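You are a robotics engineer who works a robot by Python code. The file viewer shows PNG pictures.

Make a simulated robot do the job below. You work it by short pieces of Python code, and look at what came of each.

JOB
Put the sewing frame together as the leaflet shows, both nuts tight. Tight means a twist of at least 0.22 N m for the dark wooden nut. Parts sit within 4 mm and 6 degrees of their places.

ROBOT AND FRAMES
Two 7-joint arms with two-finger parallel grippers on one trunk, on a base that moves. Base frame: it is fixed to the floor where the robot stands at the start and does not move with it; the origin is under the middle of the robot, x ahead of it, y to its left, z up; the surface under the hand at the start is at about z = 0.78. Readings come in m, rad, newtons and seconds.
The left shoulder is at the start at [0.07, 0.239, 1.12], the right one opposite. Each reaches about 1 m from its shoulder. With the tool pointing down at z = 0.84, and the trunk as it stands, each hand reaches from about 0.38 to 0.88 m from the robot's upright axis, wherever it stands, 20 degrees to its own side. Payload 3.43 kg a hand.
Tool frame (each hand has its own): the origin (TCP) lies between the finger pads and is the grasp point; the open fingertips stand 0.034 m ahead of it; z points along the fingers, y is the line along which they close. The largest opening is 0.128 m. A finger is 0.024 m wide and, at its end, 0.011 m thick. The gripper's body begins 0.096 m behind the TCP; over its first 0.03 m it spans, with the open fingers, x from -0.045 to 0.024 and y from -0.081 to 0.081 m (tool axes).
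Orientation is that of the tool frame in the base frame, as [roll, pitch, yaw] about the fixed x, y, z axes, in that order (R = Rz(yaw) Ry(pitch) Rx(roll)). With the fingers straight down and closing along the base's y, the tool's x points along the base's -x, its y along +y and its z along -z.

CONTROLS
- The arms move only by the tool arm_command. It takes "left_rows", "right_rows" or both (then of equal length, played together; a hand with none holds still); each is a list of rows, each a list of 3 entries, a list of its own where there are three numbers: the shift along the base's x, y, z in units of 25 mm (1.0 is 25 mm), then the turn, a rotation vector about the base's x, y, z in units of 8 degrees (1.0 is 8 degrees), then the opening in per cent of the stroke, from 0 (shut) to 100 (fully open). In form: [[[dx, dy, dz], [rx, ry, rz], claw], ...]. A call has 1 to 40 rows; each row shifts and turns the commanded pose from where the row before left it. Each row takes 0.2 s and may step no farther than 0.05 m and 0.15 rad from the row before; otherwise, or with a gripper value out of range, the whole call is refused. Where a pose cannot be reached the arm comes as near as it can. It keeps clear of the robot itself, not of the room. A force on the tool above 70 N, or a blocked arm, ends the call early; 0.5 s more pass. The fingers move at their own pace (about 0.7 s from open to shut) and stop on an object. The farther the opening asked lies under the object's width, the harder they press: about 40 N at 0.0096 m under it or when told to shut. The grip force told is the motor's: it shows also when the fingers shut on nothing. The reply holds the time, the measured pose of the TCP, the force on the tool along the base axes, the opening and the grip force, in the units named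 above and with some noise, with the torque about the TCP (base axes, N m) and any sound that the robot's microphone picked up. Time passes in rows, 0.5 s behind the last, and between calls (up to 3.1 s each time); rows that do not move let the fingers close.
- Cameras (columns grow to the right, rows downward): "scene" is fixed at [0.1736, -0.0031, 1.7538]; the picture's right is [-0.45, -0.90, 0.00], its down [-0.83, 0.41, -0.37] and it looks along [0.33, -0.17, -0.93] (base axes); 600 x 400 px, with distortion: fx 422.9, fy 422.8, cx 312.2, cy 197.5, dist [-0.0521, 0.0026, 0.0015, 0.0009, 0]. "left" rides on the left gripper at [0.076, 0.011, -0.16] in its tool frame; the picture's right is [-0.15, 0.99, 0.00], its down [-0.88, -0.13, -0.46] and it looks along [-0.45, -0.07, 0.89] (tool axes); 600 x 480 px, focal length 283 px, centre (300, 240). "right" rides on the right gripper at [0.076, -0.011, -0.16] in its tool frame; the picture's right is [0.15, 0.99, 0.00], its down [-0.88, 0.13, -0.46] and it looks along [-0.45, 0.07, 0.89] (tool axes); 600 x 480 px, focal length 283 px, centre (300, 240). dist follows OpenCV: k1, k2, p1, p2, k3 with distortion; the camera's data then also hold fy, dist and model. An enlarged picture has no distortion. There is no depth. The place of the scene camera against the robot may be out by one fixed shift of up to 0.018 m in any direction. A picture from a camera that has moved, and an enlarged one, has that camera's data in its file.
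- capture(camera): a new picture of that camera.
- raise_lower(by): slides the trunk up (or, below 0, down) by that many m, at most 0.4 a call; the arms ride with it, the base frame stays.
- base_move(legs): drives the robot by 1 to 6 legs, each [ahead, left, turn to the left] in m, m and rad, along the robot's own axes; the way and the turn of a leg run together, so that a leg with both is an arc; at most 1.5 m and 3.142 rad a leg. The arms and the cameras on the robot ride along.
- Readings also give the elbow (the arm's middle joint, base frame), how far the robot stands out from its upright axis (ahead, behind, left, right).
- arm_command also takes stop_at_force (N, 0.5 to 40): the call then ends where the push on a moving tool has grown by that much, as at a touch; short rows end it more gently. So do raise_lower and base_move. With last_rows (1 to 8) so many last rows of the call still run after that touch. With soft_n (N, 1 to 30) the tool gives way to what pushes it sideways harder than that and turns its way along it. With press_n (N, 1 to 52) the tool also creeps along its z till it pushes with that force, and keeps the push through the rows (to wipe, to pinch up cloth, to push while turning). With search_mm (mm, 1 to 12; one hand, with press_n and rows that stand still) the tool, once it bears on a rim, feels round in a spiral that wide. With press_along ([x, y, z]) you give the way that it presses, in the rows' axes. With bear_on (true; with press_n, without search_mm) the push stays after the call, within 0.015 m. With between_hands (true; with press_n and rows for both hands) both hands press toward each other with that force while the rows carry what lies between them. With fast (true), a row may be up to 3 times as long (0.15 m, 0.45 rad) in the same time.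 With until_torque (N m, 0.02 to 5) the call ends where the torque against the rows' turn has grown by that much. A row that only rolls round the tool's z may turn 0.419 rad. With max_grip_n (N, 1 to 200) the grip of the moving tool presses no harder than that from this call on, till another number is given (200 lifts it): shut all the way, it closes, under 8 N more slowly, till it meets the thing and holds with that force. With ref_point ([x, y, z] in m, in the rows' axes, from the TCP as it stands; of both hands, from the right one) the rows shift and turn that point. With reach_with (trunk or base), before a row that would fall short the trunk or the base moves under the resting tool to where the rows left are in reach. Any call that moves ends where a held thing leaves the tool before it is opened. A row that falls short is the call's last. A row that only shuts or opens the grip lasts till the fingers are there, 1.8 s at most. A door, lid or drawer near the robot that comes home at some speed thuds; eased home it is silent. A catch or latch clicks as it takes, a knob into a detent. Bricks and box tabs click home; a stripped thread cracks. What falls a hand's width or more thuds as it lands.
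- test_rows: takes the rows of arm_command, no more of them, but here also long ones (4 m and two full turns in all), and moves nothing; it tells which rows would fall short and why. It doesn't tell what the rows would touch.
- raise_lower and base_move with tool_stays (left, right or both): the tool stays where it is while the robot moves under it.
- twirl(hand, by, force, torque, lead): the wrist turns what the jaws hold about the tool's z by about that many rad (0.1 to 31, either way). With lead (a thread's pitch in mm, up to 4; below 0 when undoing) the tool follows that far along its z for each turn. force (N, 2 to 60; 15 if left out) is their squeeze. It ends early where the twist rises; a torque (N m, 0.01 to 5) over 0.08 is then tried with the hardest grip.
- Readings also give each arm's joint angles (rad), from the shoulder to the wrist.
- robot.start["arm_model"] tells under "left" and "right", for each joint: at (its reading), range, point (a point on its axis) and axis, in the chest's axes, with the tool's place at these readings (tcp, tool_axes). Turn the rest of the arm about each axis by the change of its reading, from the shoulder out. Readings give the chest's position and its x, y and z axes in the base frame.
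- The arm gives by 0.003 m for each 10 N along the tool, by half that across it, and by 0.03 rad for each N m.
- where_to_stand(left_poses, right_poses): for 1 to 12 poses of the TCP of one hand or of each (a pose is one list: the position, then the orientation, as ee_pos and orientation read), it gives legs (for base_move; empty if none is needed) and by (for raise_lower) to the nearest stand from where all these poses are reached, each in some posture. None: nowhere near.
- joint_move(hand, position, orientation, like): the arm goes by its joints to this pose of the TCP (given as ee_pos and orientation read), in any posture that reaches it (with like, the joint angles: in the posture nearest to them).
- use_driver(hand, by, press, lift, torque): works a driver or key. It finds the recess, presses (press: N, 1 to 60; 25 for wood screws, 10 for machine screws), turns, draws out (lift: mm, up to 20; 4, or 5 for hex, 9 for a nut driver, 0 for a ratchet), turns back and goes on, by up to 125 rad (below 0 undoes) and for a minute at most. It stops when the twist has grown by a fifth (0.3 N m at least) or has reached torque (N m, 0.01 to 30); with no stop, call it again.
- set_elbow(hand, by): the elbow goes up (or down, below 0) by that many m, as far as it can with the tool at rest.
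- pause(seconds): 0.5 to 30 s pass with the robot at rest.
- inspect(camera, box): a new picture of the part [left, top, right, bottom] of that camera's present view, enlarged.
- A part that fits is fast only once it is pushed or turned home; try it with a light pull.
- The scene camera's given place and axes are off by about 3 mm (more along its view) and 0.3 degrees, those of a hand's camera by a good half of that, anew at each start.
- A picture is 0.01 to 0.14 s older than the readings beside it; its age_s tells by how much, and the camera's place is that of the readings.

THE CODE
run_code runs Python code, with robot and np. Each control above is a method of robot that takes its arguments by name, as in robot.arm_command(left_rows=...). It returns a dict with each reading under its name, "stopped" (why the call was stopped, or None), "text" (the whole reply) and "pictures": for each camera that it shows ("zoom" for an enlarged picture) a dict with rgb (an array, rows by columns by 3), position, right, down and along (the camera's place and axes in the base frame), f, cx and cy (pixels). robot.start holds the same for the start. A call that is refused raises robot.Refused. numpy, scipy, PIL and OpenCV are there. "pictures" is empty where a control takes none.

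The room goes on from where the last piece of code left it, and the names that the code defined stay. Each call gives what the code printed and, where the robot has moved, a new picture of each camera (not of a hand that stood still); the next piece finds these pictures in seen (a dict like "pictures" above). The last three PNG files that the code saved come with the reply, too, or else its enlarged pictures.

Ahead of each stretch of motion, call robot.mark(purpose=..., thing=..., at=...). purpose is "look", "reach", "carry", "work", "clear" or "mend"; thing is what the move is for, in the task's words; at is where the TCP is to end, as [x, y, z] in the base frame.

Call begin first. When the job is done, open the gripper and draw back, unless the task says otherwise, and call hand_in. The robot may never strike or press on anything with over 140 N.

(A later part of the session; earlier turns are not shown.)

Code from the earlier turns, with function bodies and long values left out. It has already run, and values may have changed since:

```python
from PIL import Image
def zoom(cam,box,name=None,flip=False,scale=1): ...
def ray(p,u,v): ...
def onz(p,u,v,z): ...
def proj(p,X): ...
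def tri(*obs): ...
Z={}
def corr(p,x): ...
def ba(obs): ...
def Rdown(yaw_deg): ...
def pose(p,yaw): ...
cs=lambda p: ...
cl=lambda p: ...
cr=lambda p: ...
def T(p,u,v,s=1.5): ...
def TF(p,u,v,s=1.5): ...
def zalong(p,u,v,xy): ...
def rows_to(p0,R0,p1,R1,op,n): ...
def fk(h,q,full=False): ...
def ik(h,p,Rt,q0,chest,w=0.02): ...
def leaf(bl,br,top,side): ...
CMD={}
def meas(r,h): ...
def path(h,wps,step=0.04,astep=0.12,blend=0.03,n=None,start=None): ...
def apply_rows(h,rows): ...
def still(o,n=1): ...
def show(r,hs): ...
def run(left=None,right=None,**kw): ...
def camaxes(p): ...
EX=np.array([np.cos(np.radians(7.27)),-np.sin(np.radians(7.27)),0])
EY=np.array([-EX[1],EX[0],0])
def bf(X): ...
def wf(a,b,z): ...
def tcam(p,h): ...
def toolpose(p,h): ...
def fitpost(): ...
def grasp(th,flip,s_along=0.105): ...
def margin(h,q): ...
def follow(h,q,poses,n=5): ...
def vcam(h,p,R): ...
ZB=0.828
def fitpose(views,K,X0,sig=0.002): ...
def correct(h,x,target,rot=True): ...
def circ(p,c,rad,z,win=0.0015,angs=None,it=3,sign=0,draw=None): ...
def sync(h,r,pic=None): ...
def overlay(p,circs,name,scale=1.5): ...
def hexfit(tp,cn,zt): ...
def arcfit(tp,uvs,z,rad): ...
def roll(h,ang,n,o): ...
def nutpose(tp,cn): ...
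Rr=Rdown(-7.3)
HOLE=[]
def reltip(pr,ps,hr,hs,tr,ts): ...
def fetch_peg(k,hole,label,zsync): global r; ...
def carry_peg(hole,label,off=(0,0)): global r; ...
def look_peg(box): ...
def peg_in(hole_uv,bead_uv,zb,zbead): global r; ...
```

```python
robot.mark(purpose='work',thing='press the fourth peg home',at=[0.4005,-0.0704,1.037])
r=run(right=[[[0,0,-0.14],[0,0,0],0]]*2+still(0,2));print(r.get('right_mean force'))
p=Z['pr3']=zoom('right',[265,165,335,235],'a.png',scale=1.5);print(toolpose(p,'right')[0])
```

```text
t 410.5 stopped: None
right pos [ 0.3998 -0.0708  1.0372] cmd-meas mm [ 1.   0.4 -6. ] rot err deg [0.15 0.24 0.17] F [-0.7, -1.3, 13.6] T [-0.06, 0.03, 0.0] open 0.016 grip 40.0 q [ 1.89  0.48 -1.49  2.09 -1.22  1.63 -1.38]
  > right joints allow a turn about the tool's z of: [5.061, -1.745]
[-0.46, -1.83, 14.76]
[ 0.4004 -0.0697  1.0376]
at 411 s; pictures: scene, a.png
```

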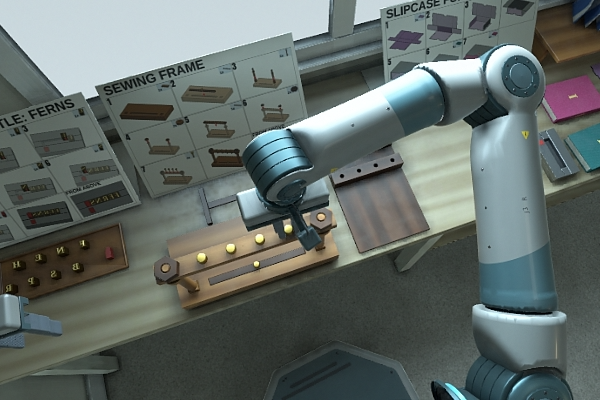

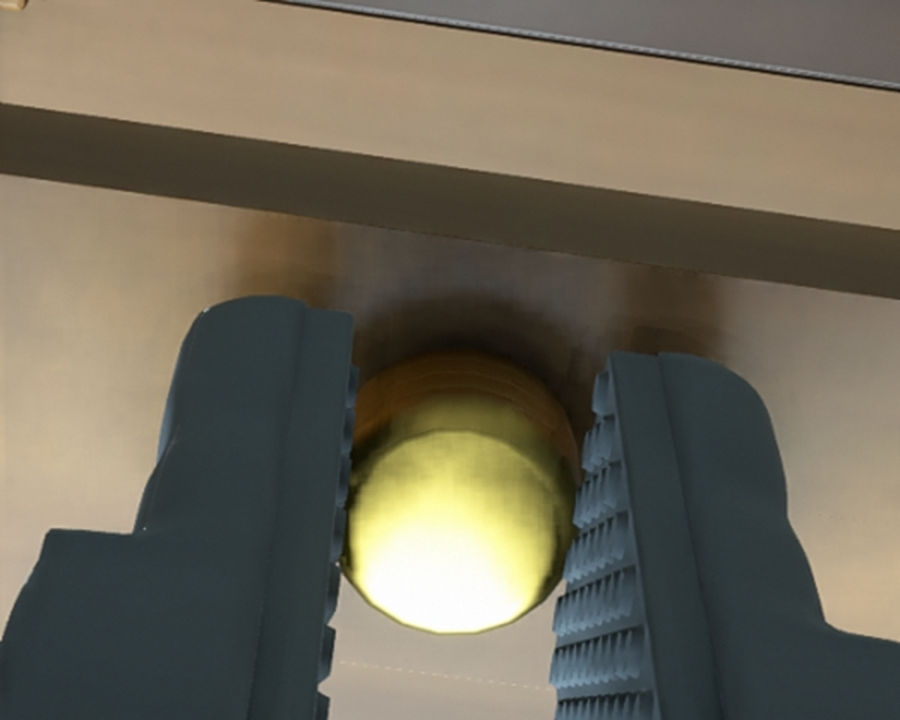

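```python
robot.mark(purpose='clear',thing='sewing frame',at=[0.40,-0.36,1.11])
r=run(right=[[[0,0,0.21],[0,0,0],0]]+still(23,1))
p=CMD['right'][0]
rrows=path('right',[(p+[0,0,0.065],Rr,30),([0.40,-0.36,1.11],Rr,100)],step=0.04,blend=0.02)
lrows=[[[0,0,0],[0,0,0],100.0] for _ in rrows]
r=run(left=lrows,right=rrows)
Z['sF']=zoom('scene',[140,195,350,315],'a.png',scale=1.5)
Z['rF']=zoom('right',[400,120,600,280],'b.png',scale=1.5)
Z['lF']=zoom('left',[0,180,170,316],'c.png',scale=1.5)
```

```text
t 411.8 stopped: None
right pos [ 0.4008 -0.0702  1.0363] cmd-meas mm [-0.  -0.2  0.2] rot err deg [0.14 0.18 0.17] F [0.2, 0.0, 0.0] T [0.0, 0.02, -0.02] open 0.0291 grip 0.0 q [ 1.89  0.48 -1.49  2.09 -1.22  1.63 -1.38]
  > right joints allow a turn about the tool's z of: [5.061, -1.745]
t 415.1 stopped: None
left pos [0.4186 0.3876 1.0396] cmd-meas mm [1.4 2.4 0.4] rot err deg [ 0.43 -0.52  0.01] F [0.0, 0.3, 0.2] T [0.0, 0.03, 0.03] open 0.1278 grip 0.1 q [ 1.82  1.18 -1.4   2.04 -1.29  1.87 -2.35]
right pos [ 0.397  -0.3612  1.1095] cmd-meas mm [3.  1.2 0.5] rot err deg [ 0.06  0.17 -0.05] F [0.5, 0.2, 0.5] T [0.01, 0.0, 0.0] open 0.1279 grip 0.1 q [ 2.06  1.12 -1.49  2.04 -1.13  1.91 -2.  ]
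  > left joints allow a turn about the tool's z of: [0.698, -5.411]
  > right joints allow a turn about the tool's z of: [5.236, -1.047]
at 415 s; pictures: scene, right, left, a.png, b.png, c.png
```

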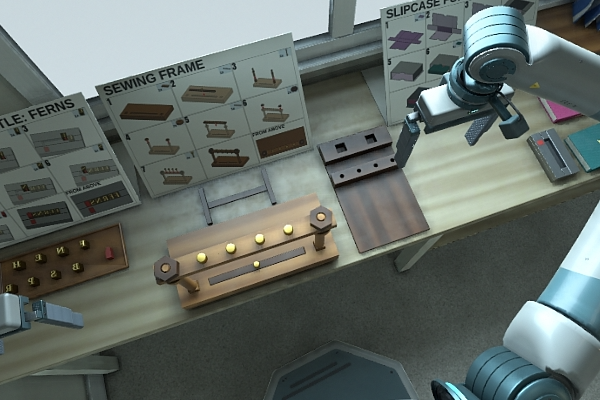

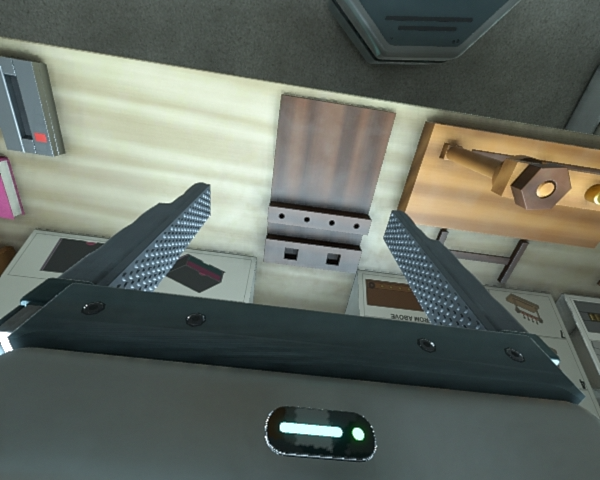

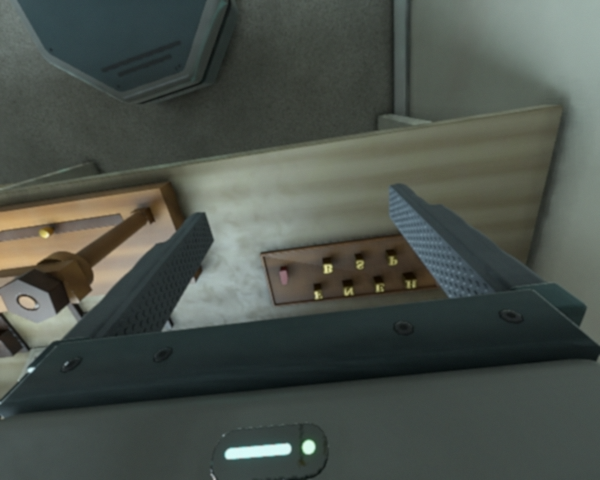

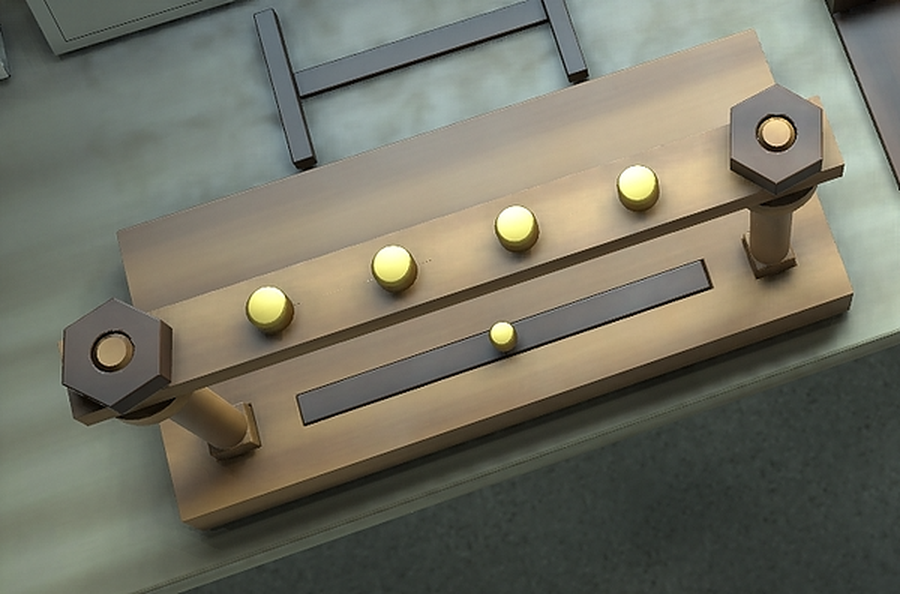

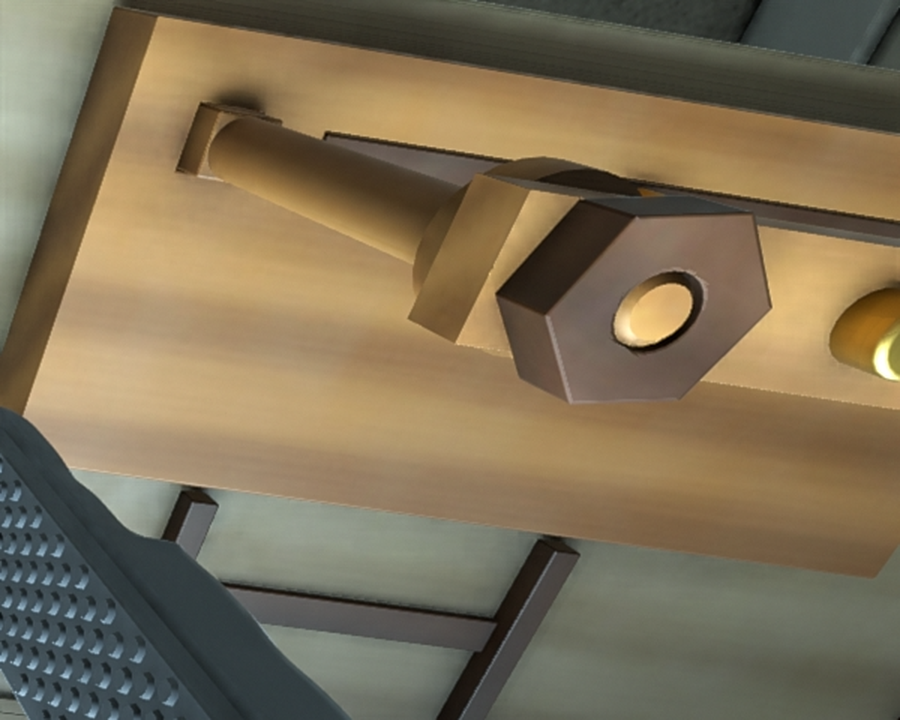

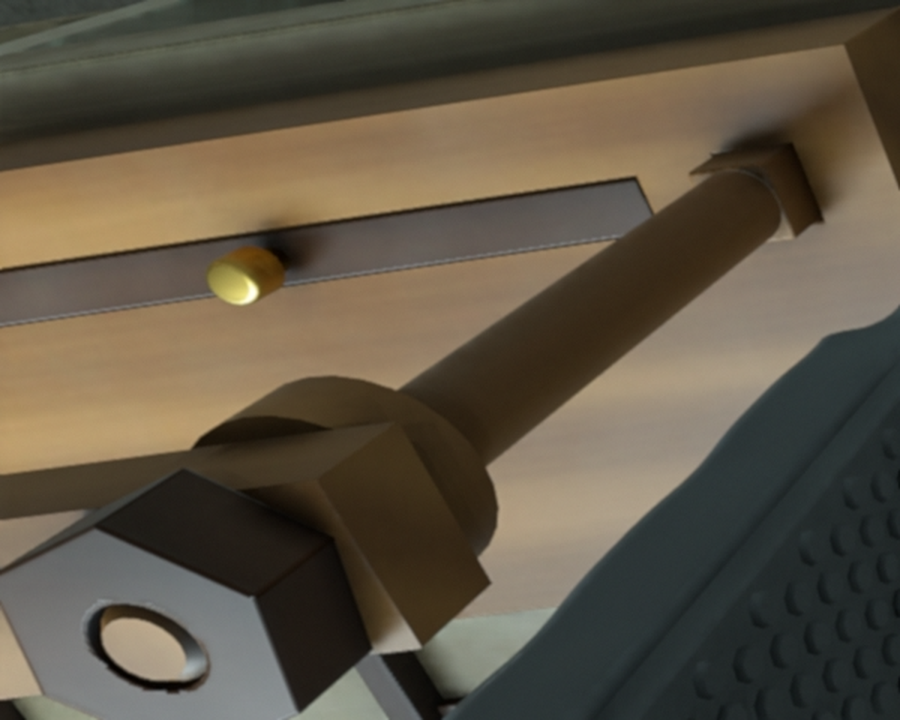

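```python
s=cs(Z['sF'])
print('post tops',bf(onz(*T(s,112,350),1.0173)),bf(onz(*T(s,776,131),1.0173)))
for uv in [(267,305),(393,264),(516,224),(638,184)]: print('peg',bf(onz(*T(s,*uv),1.0145)))
print('knob',bf(onz(*T(s,501.5,333),0.8435)))
print('board corners',bf(onz(*T(s,117,232),ZB)),bf(onz(*T(s,754,29),ZB)))
zoom('scene',[200,120,315,185],'a.png',scale=1.5)
a=robot.start['pictures']['scene']['rgb'];b=robot.capture(camera='scene')['pictures']['scene']['rgb']
Image.fromarray(np.vstack([a,b])).save('b.png')
```

```text
post tops [   0.9  144.1 1017.3] [   1.4 -143.8 1017.3]
peg [  -0.6   80.4 1014.5]
peg [  -0.8   26.6 1014.5]
peg [  -1.   -26.8 1014.5]
peg [  -1.   -80.8 1014.5]
knob [  0.7   0.9 843.5]
board corners [123.  178.4 828. ] [ 122.6 -177.8  828. ]
at 415 s; pictures: a.png, b.png
```

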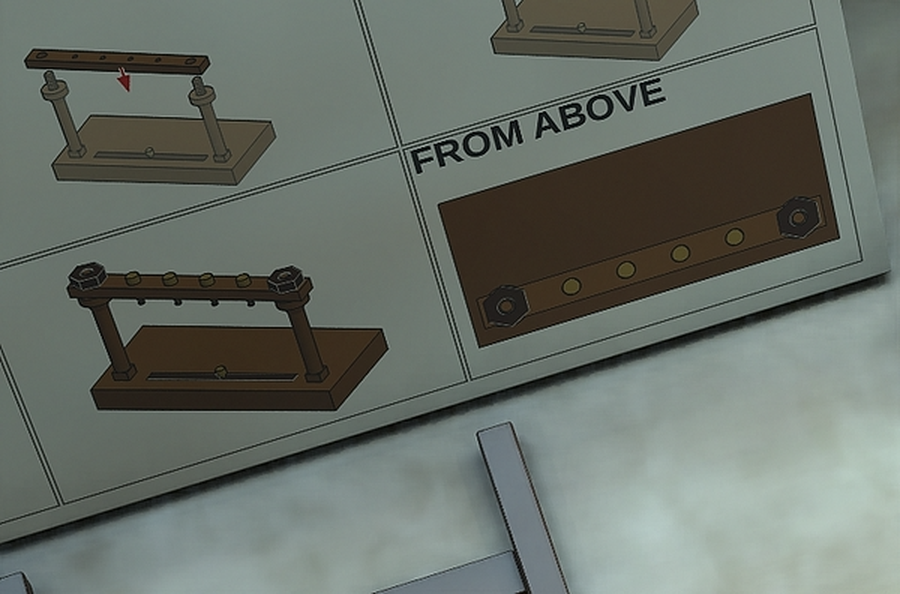

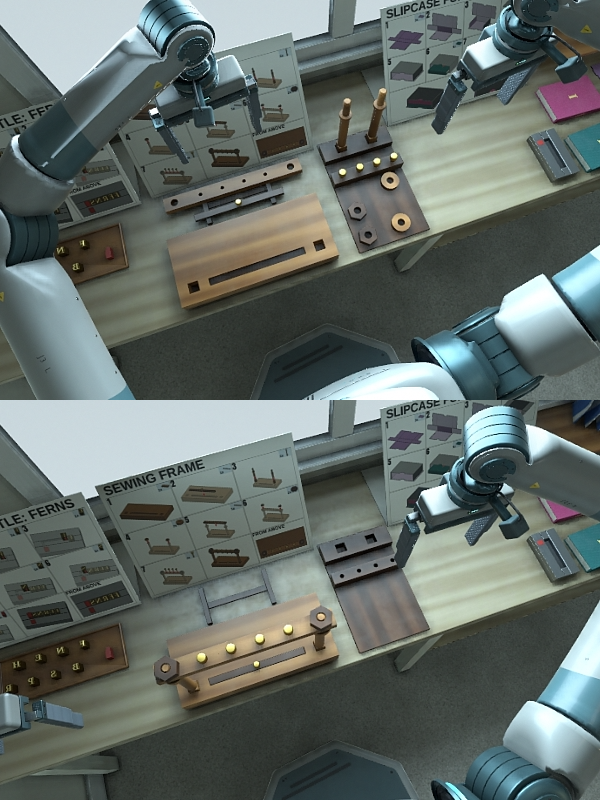

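Request:
hand_in()

```text
Handed in.
```

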